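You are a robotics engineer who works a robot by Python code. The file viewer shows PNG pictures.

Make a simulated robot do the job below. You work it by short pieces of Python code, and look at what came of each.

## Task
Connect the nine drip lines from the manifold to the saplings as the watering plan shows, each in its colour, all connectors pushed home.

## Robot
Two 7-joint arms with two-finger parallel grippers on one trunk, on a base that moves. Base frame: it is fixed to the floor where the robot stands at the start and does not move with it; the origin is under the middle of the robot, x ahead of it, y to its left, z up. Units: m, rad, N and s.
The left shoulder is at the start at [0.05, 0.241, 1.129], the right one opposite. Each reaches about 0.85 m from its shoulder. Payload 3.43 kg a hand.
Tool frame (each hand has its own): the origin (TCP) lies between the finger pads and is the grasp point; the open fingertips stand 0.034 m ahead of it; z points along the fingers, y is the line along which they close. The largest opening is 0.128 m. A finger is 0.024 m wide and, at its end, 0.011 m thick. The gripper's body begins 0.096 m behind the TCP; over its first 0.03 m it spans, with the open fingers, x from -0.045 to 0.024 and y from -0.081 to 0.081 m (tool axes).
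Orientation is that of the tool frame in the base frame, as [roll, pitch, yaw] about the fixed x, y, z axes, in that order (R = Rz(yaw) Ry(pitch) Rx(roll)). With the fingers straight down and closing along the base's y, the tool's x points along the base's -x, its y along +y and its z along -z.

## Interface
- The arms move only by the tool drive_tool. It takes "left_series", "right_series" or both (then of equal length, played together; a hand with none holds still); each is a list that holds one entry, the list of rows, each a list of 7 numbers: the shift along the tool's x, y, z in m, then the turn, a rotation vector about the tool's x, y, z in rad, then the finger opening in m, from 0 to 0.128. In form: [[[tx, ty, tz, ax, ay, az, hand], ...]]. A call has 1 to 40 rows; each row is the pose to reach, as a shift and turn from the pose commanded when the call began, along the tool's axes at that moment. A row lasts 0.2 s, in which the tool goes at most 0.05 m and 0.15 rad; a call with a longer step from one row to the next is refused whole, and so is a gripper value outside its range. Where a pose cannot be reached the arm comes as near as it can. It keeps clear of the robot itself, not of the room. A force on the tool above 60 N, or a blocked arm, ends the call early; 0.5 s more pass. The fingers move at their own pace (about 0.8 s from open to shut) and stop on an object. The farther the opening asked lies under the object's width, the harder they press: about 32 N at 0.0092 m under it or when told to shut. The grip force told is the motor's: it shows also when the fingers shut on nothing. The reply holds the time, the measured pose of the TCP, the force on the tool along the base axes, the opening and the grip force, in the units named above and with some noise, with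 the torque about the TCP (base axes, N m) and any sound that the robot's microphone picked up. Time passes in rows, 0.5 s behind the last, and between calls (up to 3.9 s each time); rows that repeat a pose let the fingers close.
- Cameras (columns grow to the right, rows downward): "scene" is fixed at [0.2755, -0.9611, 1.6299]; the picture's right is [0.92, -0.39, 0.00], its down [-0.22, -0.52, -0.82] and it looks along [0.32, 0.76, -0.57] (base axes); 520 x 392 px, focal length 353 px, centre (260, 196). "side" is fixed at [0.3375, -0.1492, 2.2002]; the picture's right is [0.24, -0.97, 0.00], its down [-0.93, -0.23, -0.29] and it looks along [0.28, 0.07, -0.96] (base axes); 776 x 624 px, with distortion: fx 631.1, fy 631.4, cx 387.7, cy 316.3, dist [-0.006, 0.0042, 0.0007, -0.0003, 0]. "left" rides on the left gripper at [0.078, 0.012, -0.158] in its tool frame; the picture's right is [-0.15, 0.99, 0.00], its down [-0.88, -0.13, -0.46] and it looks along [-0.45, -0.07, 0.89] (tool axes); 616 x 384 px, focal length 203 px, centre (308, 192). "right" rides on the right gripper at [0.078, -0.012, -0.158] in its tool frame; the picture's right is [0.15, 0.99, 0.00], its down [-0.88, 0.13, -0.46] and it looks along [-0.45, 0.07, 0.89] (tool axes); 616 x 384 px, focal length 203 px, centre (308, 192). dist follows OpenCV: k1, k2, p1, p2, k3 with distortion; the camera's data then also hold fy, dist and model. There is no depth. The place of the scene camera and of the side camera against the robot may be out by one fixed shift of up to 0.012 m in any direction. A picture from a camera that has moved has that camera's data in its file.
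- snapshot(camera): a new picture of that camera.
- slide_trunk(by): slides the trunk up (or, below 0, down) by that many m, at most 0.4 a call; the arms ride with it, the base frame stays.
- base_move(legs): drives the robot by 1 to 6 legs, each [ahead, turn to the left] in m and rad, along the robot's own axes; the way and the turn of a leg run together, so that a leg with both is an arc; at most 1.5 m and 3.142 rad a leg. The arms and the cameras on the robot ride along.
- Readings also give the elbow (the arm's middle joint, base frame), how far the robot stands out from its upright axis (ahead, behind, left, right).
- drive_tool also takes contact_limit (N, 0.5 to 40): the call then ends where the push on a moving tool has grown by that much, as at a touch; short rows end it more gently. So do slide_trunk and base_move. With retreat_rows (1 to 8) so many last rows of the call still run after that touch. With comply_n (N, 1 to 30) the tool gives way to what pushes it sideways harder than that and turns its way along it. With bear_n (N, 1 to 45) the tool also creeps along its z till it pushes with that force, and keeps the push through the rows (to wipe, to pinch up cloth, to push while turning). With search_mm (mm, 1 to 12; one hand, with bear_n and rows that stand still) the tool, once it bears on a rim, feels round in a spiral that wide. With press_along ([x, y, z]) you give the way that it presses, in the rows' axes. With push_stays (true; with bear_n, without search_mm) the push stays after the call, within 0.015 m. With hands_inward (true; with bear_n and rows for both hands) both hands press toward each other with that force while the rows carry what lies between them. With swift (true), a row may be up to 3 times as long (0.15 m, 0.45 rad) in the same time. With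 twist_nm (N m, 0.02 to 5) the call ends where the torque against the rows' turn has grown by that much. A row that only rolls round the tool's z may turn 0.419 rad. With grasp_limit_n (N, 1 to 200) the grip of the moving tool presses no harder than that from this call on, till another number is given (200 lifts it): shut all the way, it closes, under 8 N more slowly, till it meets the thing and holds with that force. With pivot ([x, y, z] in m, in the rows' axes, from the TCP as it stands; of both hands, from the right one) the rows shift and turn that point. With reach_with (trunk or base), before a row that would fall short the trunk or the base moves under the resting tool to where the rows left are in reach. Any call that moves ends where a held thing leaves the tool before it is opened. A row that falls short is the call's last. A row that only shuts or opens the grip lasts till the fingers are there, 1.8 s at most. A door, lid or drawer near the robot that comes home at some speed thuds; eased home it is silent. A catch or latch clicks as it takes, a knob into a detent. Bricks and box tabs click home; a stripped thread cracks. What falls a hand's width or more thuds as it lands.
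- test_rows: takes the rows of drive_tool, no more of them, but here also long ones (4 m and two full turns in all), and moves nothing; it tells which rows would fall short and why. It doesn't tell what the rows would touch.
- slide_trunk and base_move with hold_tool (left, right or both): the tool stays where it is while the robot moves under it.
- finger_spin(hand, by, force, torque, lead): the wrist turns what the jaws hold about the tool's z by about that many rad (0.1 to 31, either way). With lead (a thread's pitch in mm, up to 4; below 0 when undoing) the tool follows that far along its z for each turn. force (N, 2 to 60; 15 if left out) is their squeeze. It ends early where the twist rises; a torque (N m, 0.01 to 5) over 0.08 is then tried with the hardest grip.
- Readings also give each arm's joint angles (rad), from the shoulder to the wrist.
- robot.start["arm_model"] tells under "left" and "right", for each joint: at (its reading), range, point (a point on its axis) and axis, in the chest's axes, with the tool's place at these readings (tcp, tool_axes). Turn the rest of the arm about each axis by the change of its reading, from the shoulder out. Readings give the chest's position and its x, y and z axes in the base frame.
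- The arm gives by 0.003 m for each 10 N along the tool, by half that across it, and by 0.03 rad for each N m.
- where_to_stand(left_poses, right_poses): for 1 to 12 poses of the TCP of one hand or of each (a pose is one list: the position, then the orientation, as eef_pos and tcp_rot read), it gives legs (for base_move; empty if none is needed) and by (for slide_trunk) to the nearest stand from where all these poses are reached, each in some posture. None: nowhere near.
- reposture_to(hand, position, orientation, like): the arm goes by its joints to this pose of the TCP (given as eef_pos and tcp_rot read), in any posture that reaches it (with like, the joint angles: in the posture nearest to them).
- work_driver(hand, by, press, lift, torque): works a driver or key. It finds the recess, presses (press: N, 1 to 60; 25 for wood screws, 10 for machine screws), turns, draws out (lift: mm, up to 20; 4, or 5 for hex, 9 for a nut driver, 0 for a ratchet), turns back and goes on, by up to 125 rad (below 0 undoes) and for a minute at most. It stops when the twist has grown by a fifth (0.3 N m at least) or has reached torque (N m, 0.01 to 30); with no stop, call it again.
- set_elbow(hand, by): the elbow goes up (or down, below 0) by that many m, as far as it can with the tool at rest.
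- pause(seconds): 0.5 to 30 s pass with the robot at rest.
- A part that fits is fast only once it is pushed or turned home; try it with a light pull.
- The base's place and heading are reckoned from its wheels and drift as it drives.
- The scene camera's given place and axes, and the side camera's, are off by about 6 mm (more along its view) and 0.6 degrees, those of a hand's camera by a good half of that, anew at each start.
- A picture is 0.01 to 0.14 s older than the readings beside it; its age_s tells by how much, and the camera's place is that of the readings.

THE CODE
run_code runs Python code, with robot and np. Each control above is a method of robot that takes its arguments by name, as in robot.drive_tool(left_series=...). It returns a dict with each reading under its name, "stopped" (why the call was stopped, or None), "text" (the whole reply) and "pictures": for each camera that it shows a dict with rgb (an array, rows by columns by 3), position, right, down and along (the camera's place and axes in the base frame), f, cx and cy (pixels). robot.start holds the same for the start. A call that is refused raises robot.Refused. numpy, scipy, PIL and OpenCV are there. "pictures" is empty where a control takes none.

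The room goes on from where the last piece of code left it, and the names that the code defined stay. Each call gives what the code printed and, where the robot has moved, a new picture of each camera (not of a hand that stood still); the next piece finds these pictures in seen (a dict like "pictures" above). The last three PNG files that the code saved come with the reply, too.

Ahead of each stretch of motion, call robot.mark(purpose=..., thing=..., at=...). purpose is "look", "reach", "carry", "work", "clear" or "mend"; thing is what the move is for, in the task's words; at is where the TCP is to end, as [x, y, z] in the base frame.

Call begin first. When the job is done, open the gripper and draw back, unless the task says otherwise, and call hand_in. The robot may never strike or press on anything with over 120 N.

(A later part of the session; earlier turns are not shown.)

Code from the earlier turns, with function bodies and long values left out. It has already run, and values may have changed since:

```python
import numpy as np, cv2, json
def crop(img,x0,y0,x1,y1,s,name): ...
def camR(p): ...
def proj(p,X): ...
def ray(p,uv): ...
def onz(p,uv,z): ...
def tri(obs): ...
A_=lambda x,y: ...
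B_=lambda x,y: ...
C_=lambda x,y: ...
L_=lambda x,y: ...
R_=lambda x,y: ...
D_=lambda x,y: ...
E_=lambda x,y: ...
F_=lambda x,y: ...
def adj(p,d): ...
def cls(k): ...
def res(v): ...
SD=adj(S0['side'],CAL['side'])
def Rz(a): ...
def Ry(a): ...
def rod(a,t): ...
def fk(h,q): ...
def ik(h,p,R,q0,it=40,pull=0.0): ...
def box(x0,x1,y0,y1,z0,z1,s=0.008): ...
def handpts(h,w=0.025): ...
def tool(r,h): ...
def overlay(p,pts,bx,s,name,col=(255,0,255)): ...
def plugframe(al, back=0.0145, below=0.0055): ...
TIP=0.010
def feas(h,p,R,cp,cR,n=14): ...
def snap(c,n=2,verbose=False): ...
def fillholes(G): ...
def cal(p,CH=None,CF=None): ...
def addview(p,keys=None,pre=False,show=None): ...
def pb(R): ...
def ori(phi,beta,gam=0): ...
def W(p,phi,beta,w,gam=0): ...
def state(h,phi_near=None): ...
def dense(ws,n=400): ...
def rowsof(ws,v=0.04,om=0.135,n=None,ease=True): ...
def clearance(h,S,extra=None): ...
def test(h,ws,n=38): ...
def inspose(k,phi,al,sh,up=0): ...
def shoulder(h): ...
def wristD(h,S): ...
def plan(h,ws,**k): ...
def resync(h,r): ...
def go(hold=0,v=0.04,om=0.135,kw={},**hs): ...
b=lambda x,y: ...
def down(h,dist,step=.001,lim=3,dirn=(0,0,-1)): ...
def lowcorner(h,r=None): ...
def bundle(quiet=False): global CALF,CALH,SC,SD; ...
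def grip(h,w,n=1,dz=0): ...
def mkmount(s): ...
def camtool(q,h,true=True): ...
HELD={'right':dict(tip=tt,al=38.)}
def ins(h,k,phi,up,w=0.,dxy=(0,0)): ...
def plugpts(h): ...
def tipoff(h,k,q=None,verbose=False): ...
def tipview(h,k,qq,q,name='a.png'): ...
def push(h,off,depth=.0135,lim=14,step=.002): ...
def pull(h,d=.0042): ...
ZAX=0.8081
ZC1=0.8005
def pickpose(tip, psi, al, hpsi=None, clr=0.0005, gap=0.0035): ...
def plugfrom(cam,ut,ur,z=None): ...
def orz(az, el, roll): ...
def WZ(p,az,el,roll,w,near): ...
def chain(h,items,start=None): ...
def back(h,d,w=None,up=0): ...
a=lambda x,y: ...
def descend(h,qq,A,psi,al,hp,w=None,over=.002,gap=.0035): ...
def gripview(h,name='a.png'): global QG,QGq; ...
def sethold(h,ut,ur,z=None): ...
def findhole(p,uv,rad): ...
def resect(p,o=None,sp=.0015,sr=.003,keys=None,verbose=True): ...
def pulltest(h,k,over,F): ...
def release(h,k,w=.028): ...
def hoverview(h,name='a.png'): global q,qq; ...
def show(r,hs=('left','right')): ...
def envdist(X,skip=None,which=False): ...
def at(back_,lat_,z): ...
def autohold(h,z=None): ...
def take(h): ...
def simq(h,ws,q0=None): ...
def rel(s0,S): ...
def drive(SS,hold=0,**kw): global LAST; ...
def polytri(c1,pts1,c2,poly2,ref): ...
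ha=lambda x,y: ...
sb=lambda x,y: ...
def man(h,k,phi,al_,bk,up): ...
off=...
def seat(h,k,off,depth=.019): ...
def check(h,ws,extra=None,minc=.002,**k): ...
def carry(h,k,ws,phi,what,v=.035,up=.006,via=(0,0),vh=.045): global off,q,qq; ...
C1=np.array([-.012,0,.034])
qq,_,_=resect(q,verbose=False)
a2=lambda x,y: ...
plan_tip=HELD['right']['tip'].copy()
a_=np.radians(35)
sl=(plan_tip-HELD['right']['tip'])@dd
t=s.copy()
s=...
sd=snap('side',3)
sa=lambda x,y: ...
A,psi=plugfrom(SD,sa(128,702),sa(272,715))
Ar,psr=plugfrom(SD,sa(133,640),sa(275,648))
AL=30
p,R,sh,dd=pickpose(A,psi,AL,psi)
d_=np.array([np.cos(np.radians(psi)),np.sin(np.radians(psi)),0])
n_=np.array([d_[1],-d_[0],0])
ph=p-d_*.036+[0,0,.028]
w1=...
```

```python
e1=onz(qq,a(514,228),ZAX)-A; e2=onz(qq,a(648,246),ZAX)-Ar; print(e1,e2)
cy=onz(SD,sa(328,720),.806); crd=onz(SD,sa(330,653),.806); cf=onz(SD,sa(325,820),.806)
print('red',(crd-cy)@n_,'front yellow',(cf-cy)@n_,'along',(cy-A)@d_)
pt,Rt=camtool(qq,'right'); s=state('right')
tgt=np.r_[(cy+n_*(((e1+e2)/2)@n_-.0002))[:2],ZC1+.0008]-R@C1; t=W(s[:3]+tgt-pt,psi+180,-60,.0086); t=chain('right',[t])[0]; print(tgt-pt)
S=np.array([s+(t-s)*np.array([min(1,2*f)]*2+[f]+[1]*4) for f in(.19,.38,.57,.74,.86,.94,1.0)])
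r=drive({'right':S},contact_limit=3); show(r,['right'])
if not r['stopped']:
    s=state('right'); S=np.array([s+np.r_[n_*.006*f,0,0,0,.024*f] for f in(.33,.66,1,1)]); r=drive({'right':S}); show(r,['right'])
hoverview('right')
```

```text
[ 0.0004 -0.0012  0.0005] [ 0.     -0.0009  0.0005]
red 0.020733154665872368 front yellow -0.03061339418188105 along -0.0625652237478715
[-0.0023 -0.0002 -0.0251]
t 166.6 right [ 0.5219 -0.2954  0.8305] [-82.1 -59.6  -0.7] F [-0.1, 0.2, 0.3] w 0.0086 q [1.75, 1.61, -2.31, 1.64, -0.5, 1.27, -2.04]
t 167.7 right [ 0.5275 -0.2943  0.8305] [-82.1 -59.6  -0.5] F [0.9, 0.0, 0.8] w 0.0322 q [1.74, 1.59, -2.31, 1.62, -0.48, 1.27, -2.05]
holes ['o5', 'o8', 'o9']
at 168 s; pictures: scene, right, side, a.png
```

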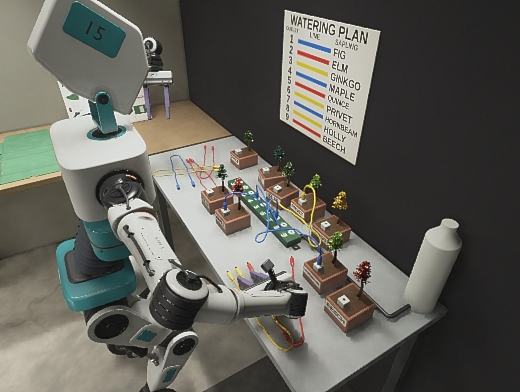

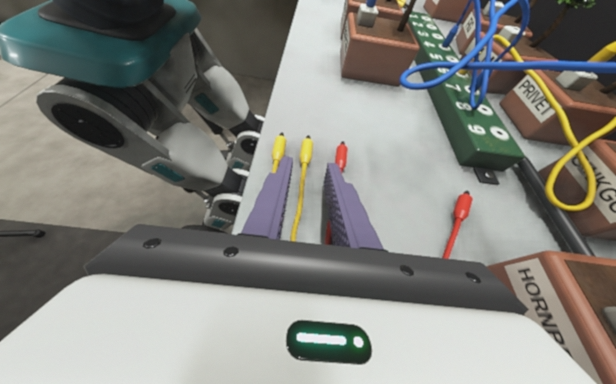

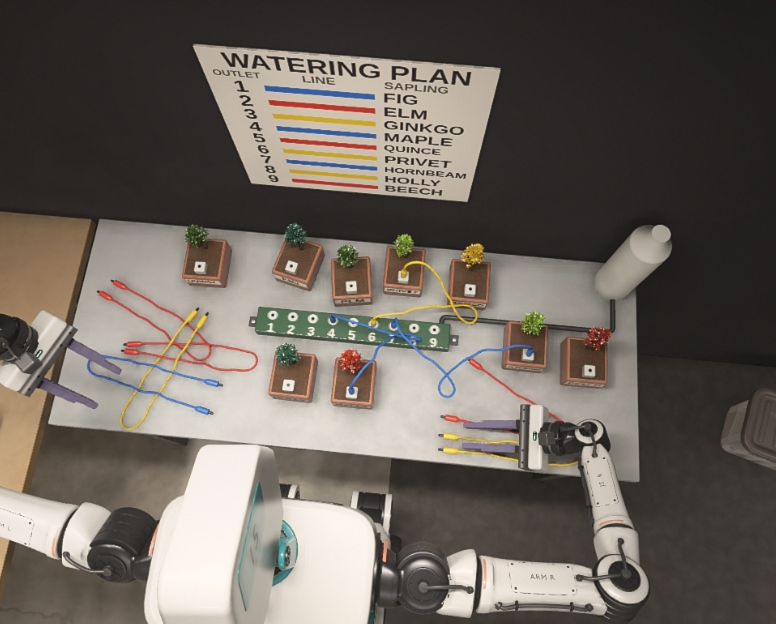

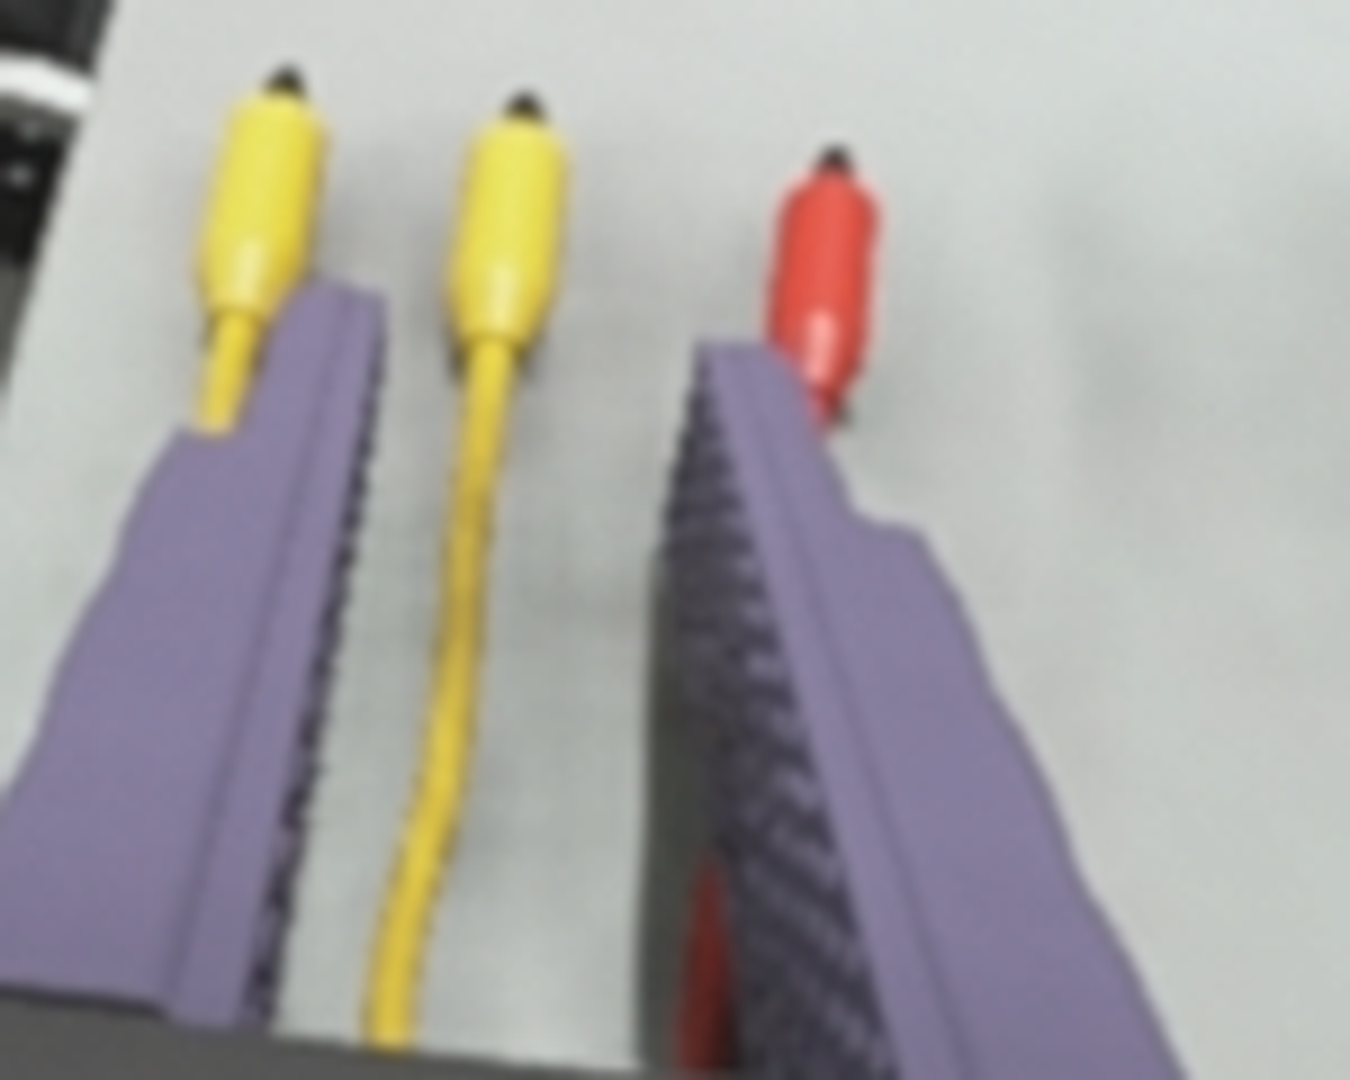

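```python
A,psi=plugfrom(qq,a(523,96),a(490,345))
def slideon(h,qq,A,psi,al,w,hp=None,gap=.004):
    hp=psi if hp is None else hp
    p,R,sh,dd=pickpose(A,psi,al,hp,gap=gap); pt,Rt=camtool(qq,h); s=state(h); t=chain(h,[W(s[:3]+p-pt,hp-180,al-90,w)])[0]; dl=t-s
    d_=np.array([np.cos(np.radians(hp)),np.sin(np.radians(hp)),0]); fw=np.r_[d_*(dl[:3]@d_),0,0,0,0]; rest=dl-fw; rest[2]+=.0012; print('forward',dl[:3]@d_,'rest',rest[:3])
    n=max(2,int(np.ceil(abs(dl[:3]@d_)/.005)))
    S=[s+rest*.6,s+rest+fw*.04]+[s+rest+fw*(i+1)/n for i in range(n)]+[t+[0,0,z,0,0,0,0] for z in(0,-.0012,-.0022)]
    r=drive({h:np.array(S)},contact_limit=3); show(r,[h]); HELD[h]=dict(tip=sh+dd*TIP,al=al)
slideon('right',qq,A,psi,30,.021)
if take('right'):
    s=state('right')
    ws=chain('right',[([.525,-.245,.88],97,33,0,0),([.575,-.21,.97],97,42,40,0),([.66,-.19,1.02],97,53,115,0),([.725,-.17,1.0],98,60,175,0),man('right','o8',98,38,8,75)])
    if check('right',ws,extra=plugpts('right')):
        robot.mark(purpose='carry',thing='yellow drip line to outlet 8',at=ins('right','o8',98,-.01)[:3].tolist())
        r=go(right=ws,v=.035); off,qq,q=tipoff('right','o8'); crop(q['rgb'],220,30,420,230,6,'g.png')
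```

```text
plug [ 0.512  -0.2102  0.8076] 97.2 len 0.0436
forward 0.03607252980944213 rest [-0.0061 -0.0008 -0.0005]
t 171.2 right [ 0.5179 -0.26    0.8275] [-83.1 -59.7  -0.7] F [-0.1, 0.3, 0.7] w 0.0211 q [1.71, 1.61, -2.29, 1.76, -0.51, 1.14, -1.99]
  STOP stopped in row 13 (right hand): the force on the tool changed by as much as was asked; the
t 171.9 right [ 0.5179 -0.26    0.8275] [-83.1 -59.7  -0.7] F [0.19, -0.03, 0.02] w 0.0111 q [1.71, 1.61, -2.29, 1.76, -0.51, 1.14, -1.99]
C1 [ 0.5151 -0.2375  0.7999] [-83.  -59.6  -0.5] ['o5', 'o8', 'o9']
tip [ 0.0082 -0.0007  0.0533] planned [0.0071 0.     0.053 ] al 30.4 gap 0.0047
right rows 29 wristD [0.377, 0.516] clear (0.0484, 'c_hornbeam', 27) | every row is in reach
t 178.1 right [ 0.7449 -0.1611  0.9538] [97.8 30.5 -0. ] F [-0.6, 0.3, -0.3] w 0.0115 q [1.9, 0.85, -2.01, 1.26, -0.79, 1.29, 1.84]
tip - hole [ 13.7 -37.2  74. ] holes seen ['o8', 'o9', 'elm', 'ginkgo'] lean [98.  30.5 -0.1]
at 179 s; pictures: scene, right, side, g.png
```

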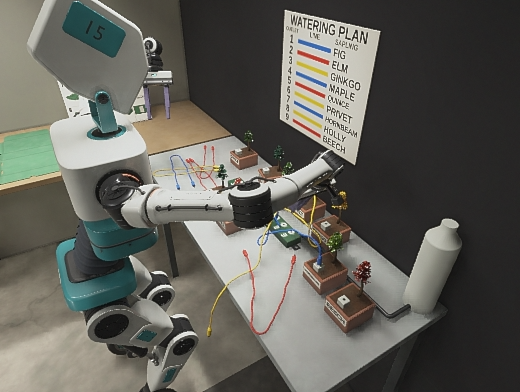

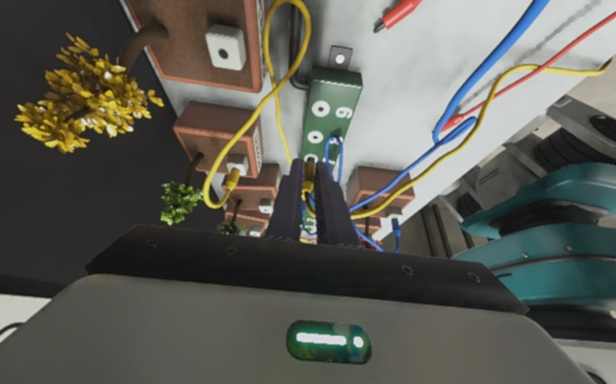

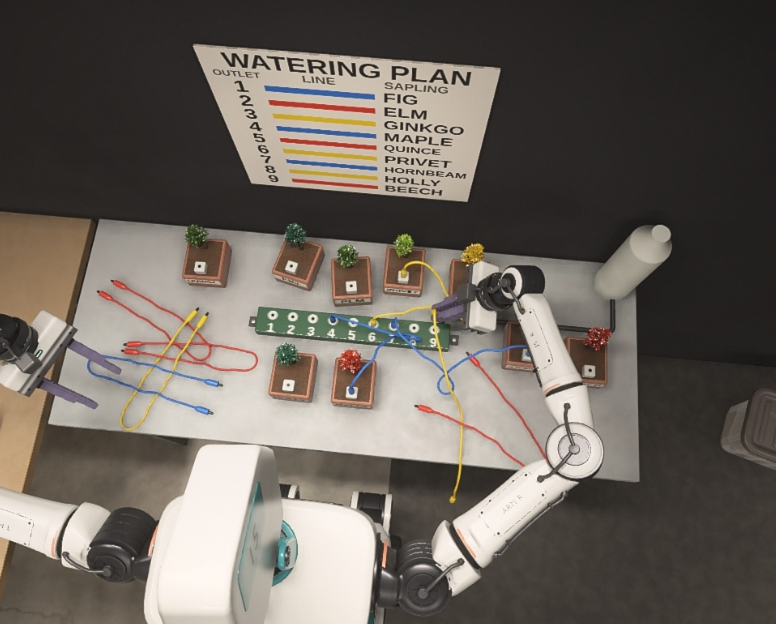

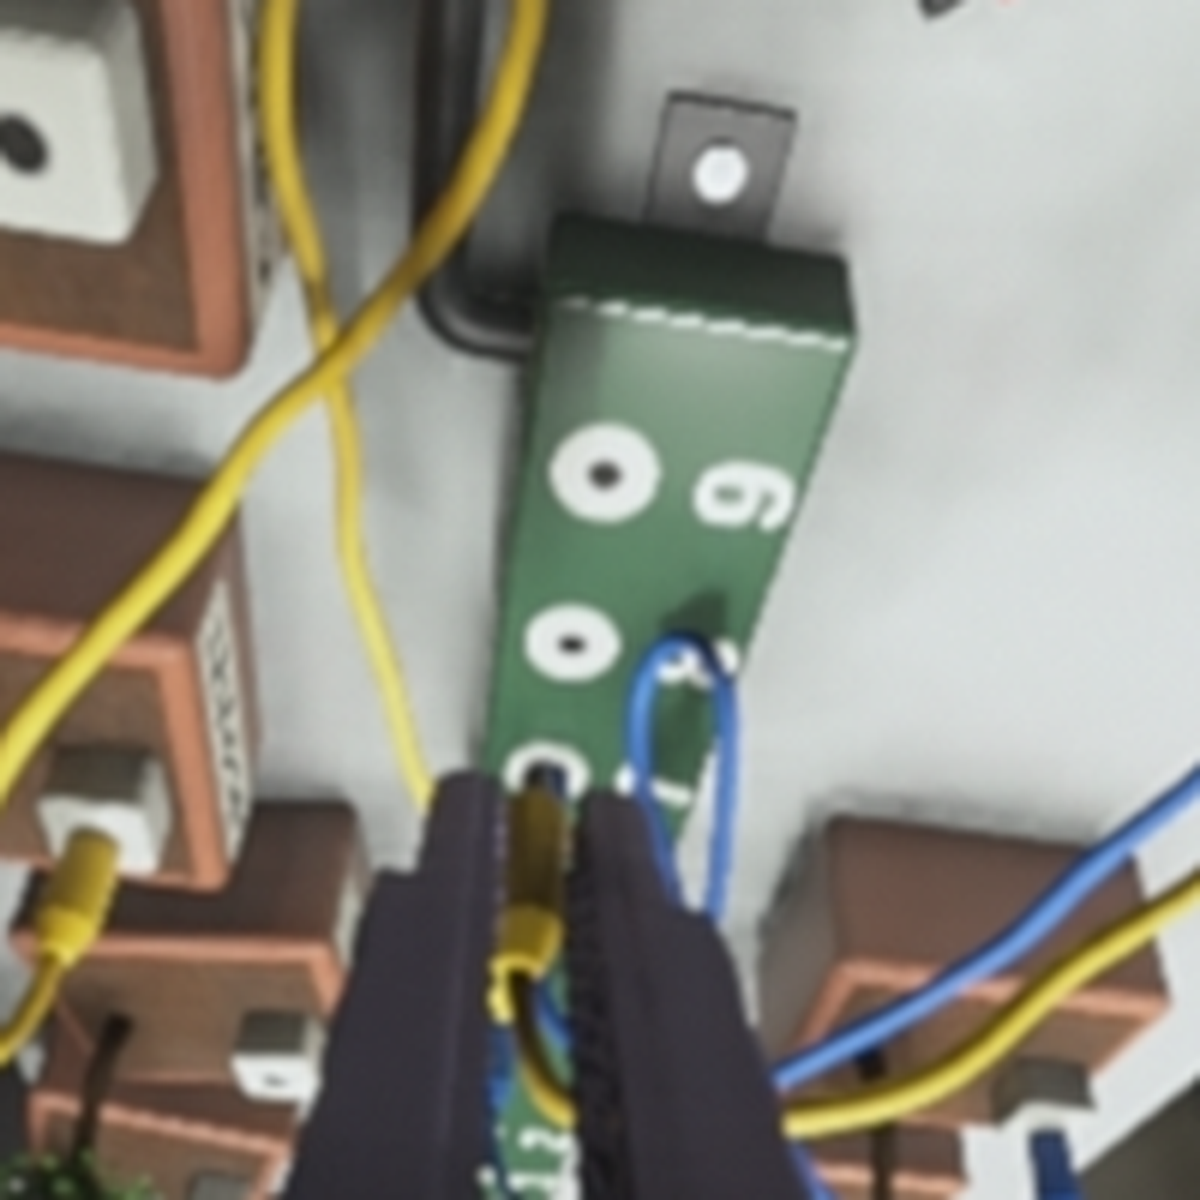

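```python
sd=snap('side',3); sc=snap('scene',3); crop(sd['rgb'],390,290,570,520,5.5,'a.png'); crop(sc['rgb'],190,195,340,350,8,'b.png')
```

```text
at 179 s; pictures: a.png, b.png
```

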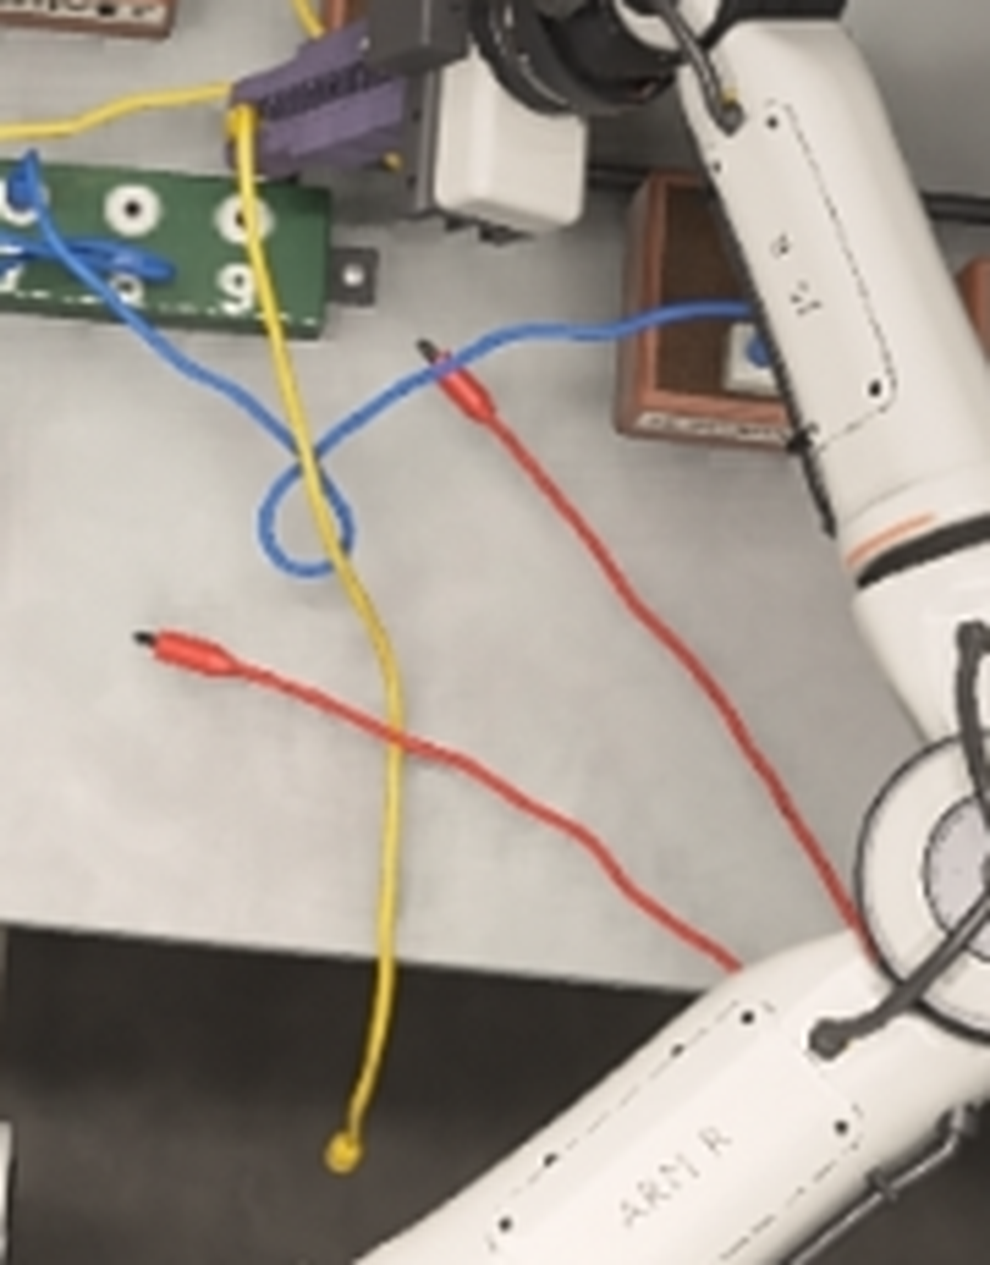

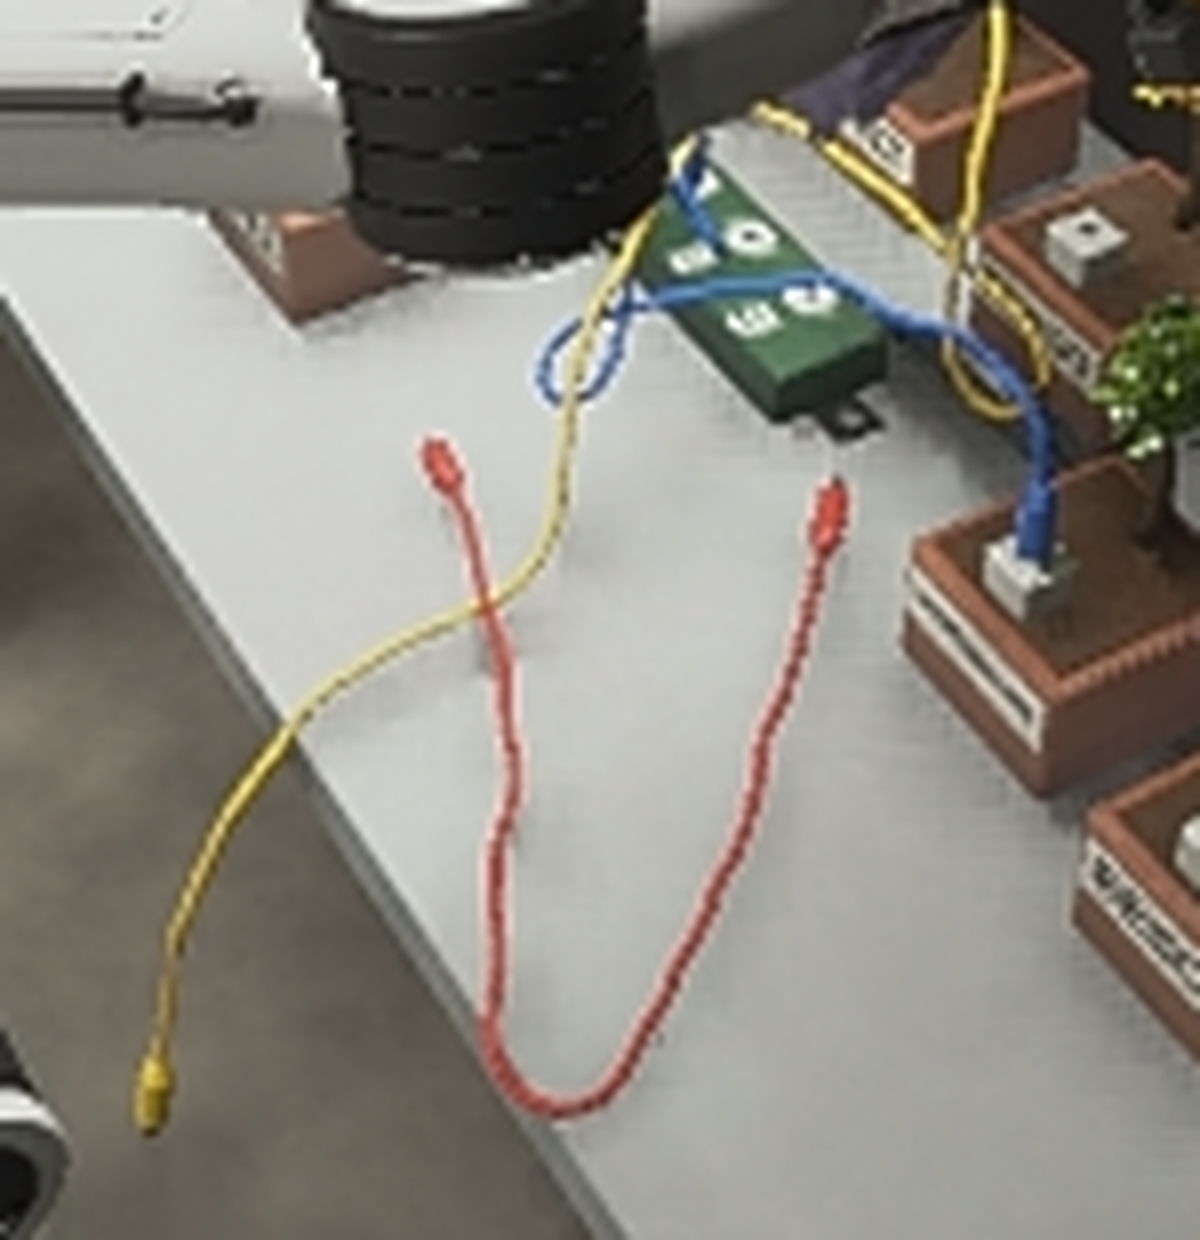

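```python
ws=chain('right',[man('right','o8',98,*v) for v in[(36,6,35),(26,5,10),(8,3,5),(0,0,4)]])
if check('right',ws):
    r=go(right=ws,v=.016); off,qq,q=tipoff('right','o8'); tipview('right','o8',qq,q)
```

```text
right rows 5 wristD [0.499, 0.514] clear (0.0032, 'c_hornbeam', 1) | every row is in reach
t 180.5 right [ 0.7314 -0.1247  0.8849] [97.9 30.4 -0.2] F [-0.4, 0.2, -1.1] w 0.0115 q [1.81, 0.81, -2.07, 1.36, -0.81, 1.09, 1.86]
tip - hole [ 0.7 -0.8  3.5] holes seen ['o9', 'ginkgo'] lean [98.  30.4 -0.1]
at 181 s; pictures: scene, right, side, a.png
```

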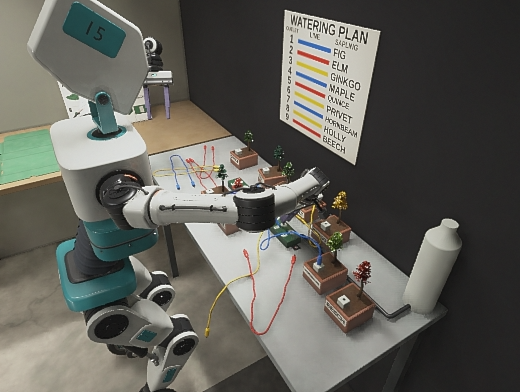

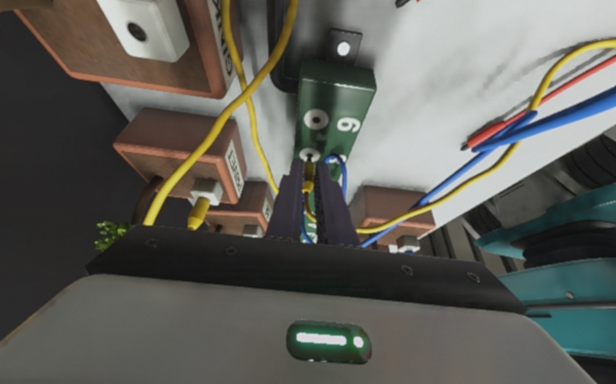

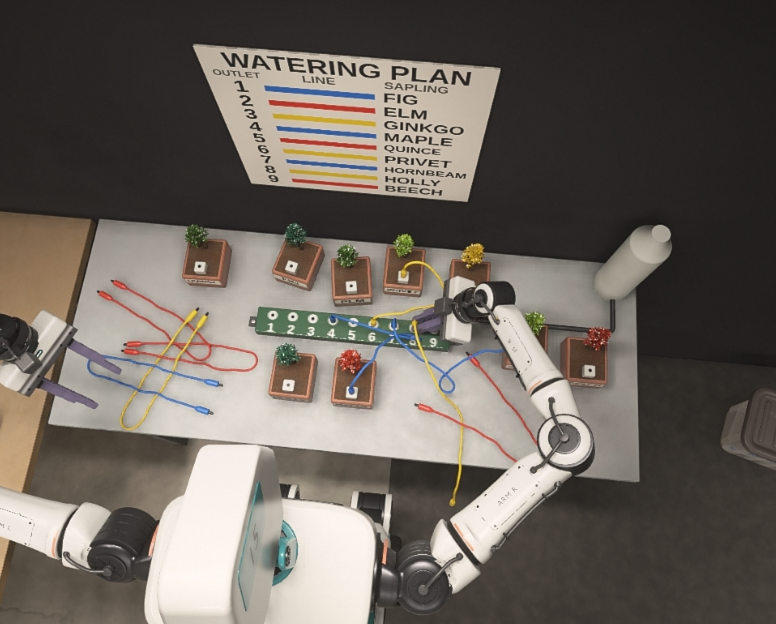

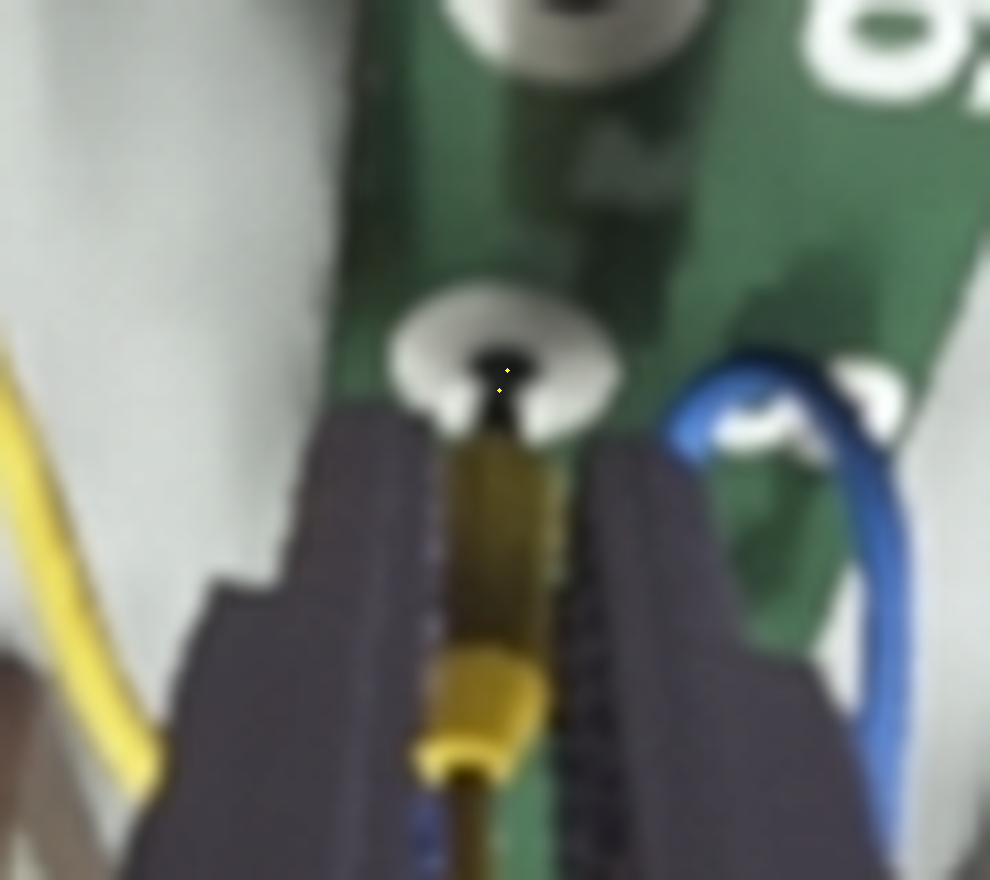

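```python
off[0]=.0002
seat('right','o8',off)
sd=snap('side',3); crop(sd['rgb'],400,330,560,470,8,'a.png')
```

```text
t 183.3 right [ 0.7307 -0.1244  0.8685] [98.  31.  -0.3] F [-1.7, -3.7, 12.2] w 0.0115 q [1.77, 0.81, -2.06, 1.35, -0.81, 1.06, 1.83]
   {'heard': 'snap'}
tip - hole [  0.8  -0.1 -10.9] holes seen ['o9'] lean [98.  31.  -0.4]
t 184.2 right [ 0.7307 -0.1241  0.8687] [98.  30.5 -0.1] F [1.09, 2.56, -1.44] w 0.0114 q [1.78, 0.81, -2.06, 1.36, -0.82, 1.06, 1.84]
tip - hole [  0.7   0.  -11. ] holes seen ['o9'] lean [98.1 30.7 -0.3]
t 185.1 right [ 0.7308 -0.1239  0.8688] [97.9 30.4 -0.1] F [0.93, 1.31, -3.7] w 0.0115 q [1.78, 0.81, -2.06, 1.36, -0.82, 1.06, 1.85]
tip - hole [ -0.1   1.1 -10.3] holes seen [] lean [98.  30.4 -0.2]
heard snap holds True
at 185 s; pictures: scene, right, side, a.png
```

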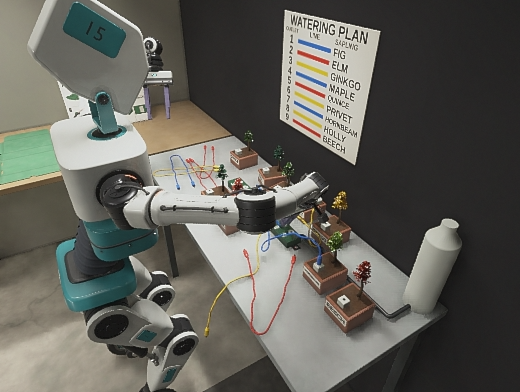

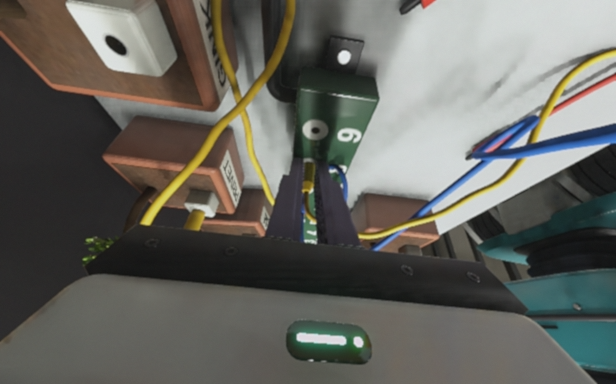

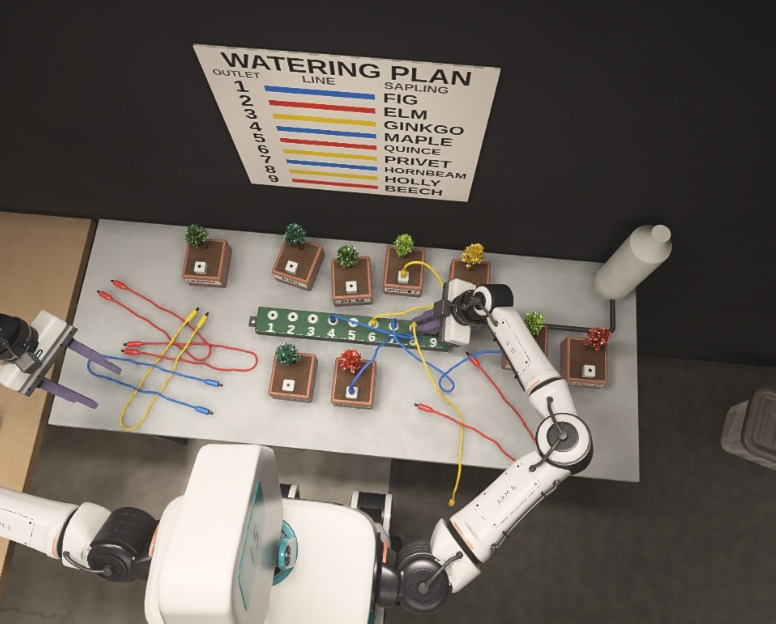

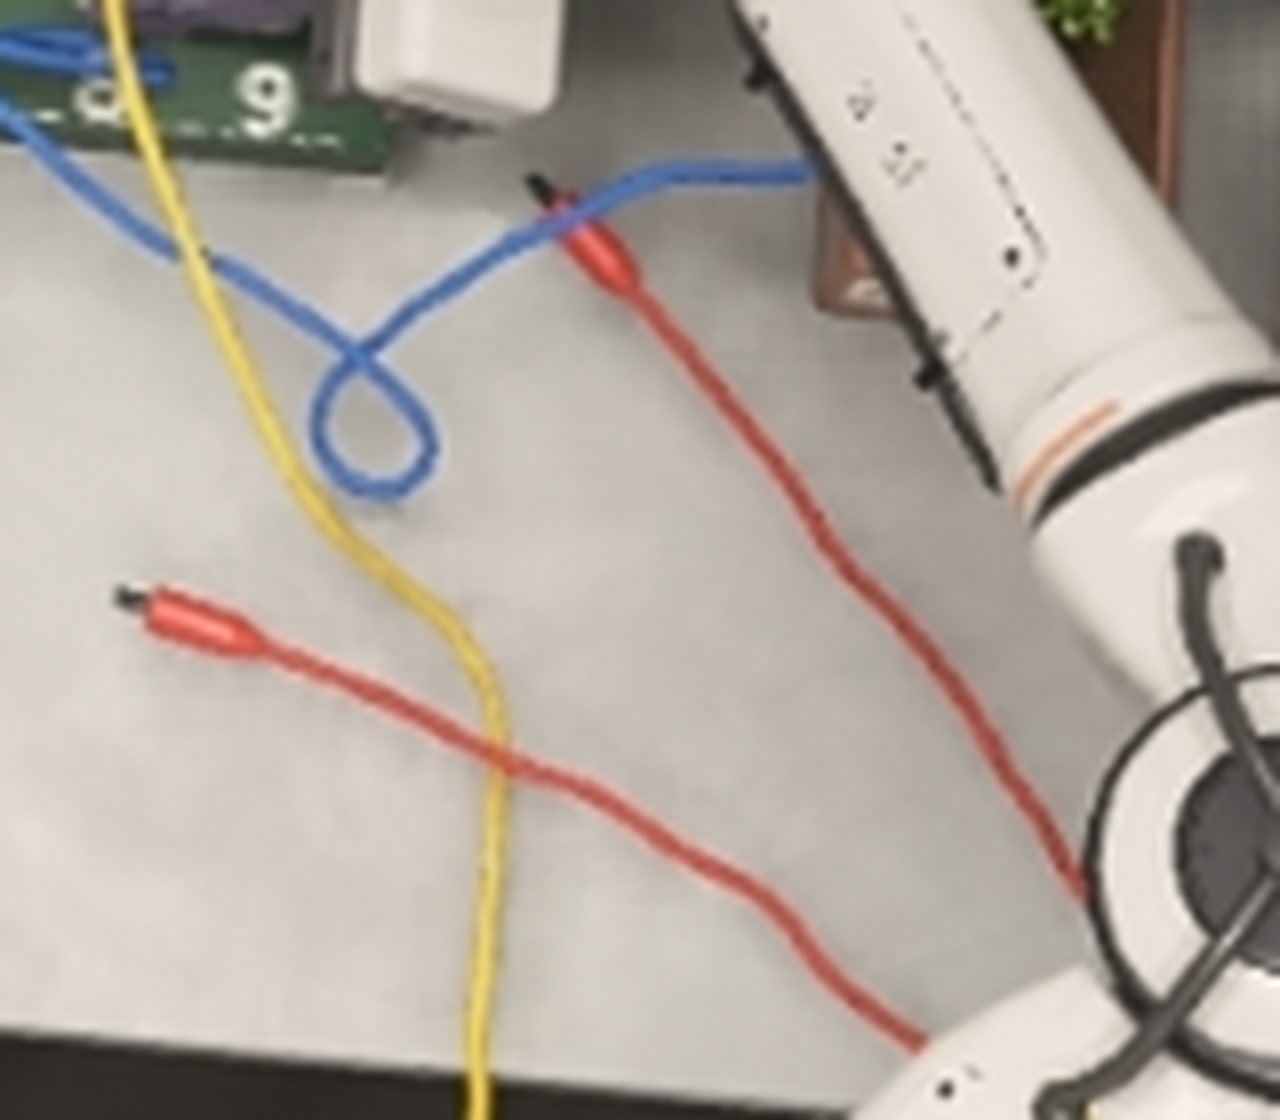

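```python
sa=lambda x,y:(400+x/8,330+y/8)
A,psi=plugfrom(SD,sa(530,176),sa(633,290))
AL=30; p,R,sh,dd=pickpose(A,psi,AL,psi); d_=np.array([np.cos(np.radians(psi)),np.sin(np.radians(psi)),0])
print(clearance('right',[W(p,psi+180,-60,.024)]),clearance('right',[W(p-d_*.04,psi+180,-60,.024)]))
SKIP='o8'; s=state('right')
w1=chain('right',[s+np.r_[.001,-.008,.035,0,0,0,.0],([.73,-.155,.99],95,62,175,.022),([.67,-.26,1.04],80,55,110,.024),([.61,-.335,.98],64,40,30,.024),W(p-d_*.062+[0,0,.075],psi+180,-59,.024),W(p-d_*.035+[0,0,.018],psi+180,-60,.024)])
w1[0][6]=.022
if check('right',w1):
    release('right','o8',.022)
    robot.mark(purpose='reach',thing='red drip line at the right',at=p.tolist())
    r=go(right=w1); SKIP=None
    hoverview('right')
```

```text
plug [ 0.7086 -0.2309  0.8076] 53.6 len 0.0433
(0.0026, 'p_hornbeam', 0) (0.0027, 'p_hornbeam', 0)
right rows 27 wristD [0.386, 0.499] clear (0.0024, 'p_hornbeam', 24) | every row is in reach
released 0.0224 [-0.1, 0.0, -0.3] None
t 192.2 right [ 0.6579 -0.2984  0.8432] [-126.7  -59.9   -0. ] F [0.0, -0.3, 0.5] w 0.0235 q [2.07, 1.73, -2.51, 1.81, -0.54, 0.57, -1.52]
holes ['o9']
at 192 s; pictures: scene, right, side, a.png
```

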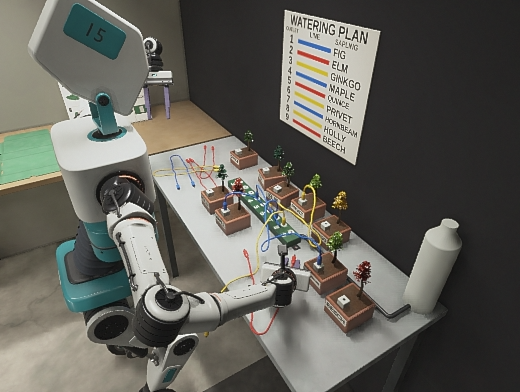

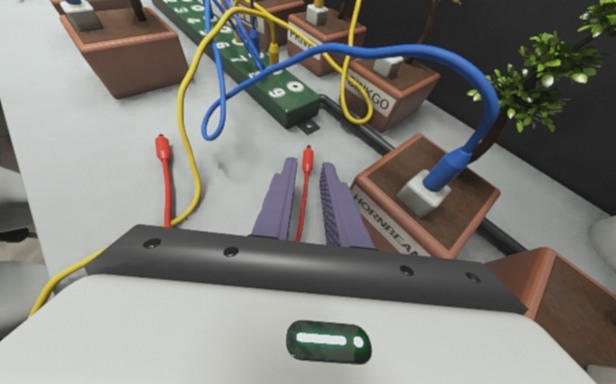

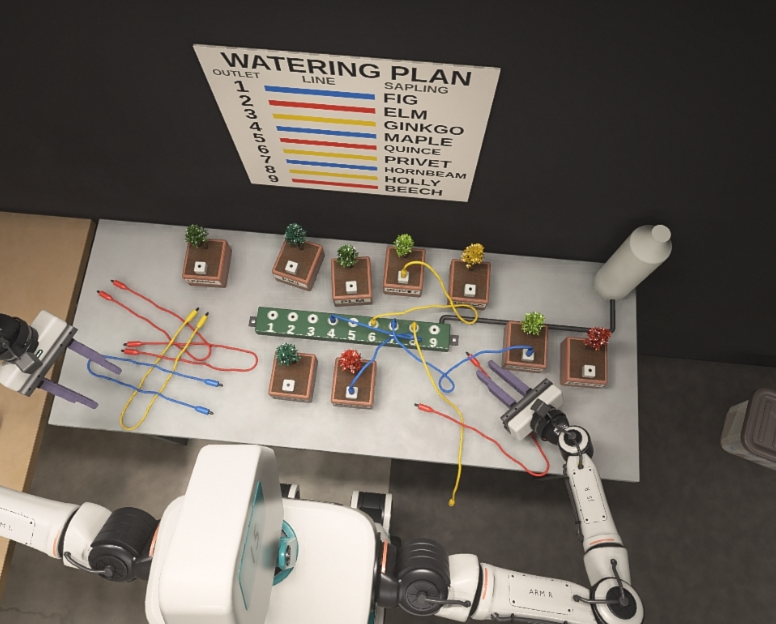

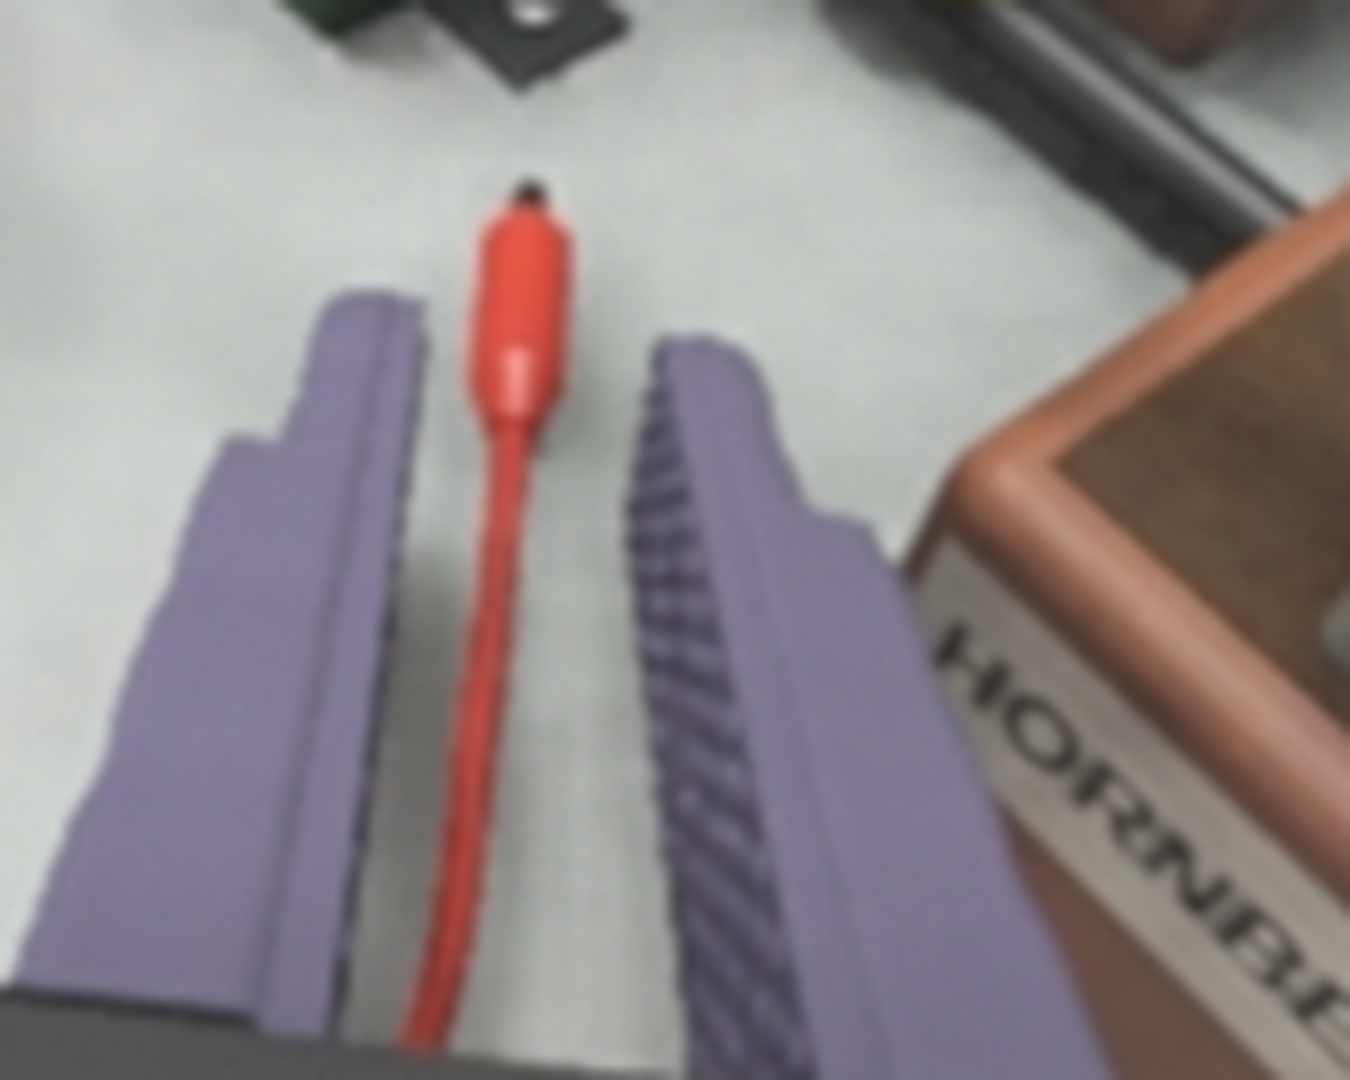

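```python
import inspect
print(state('right'), state('left'))
```

```text
[   0.6588   -0.2985    0.8464 -126.3906  -60.        0.        0.024 ] [  0.42   0.42   1.1   75.   -25.     0.     0.06]
at 192 s; pictures: none, as the robot has not moved
```

```python
hoverview('right')
from PIL import Image
Image.fromarray(q['rgb']).resize((1232,768),Image.LANCZOS).save('b.png')
s=snap('side'); Image.fromarray(s['rgb']).resize((1552,1248),Image.LANCZOS).save('c.png')
```

```text
holes ['o9']
at 192 s; pictures: a.png, b.png, c.png
```

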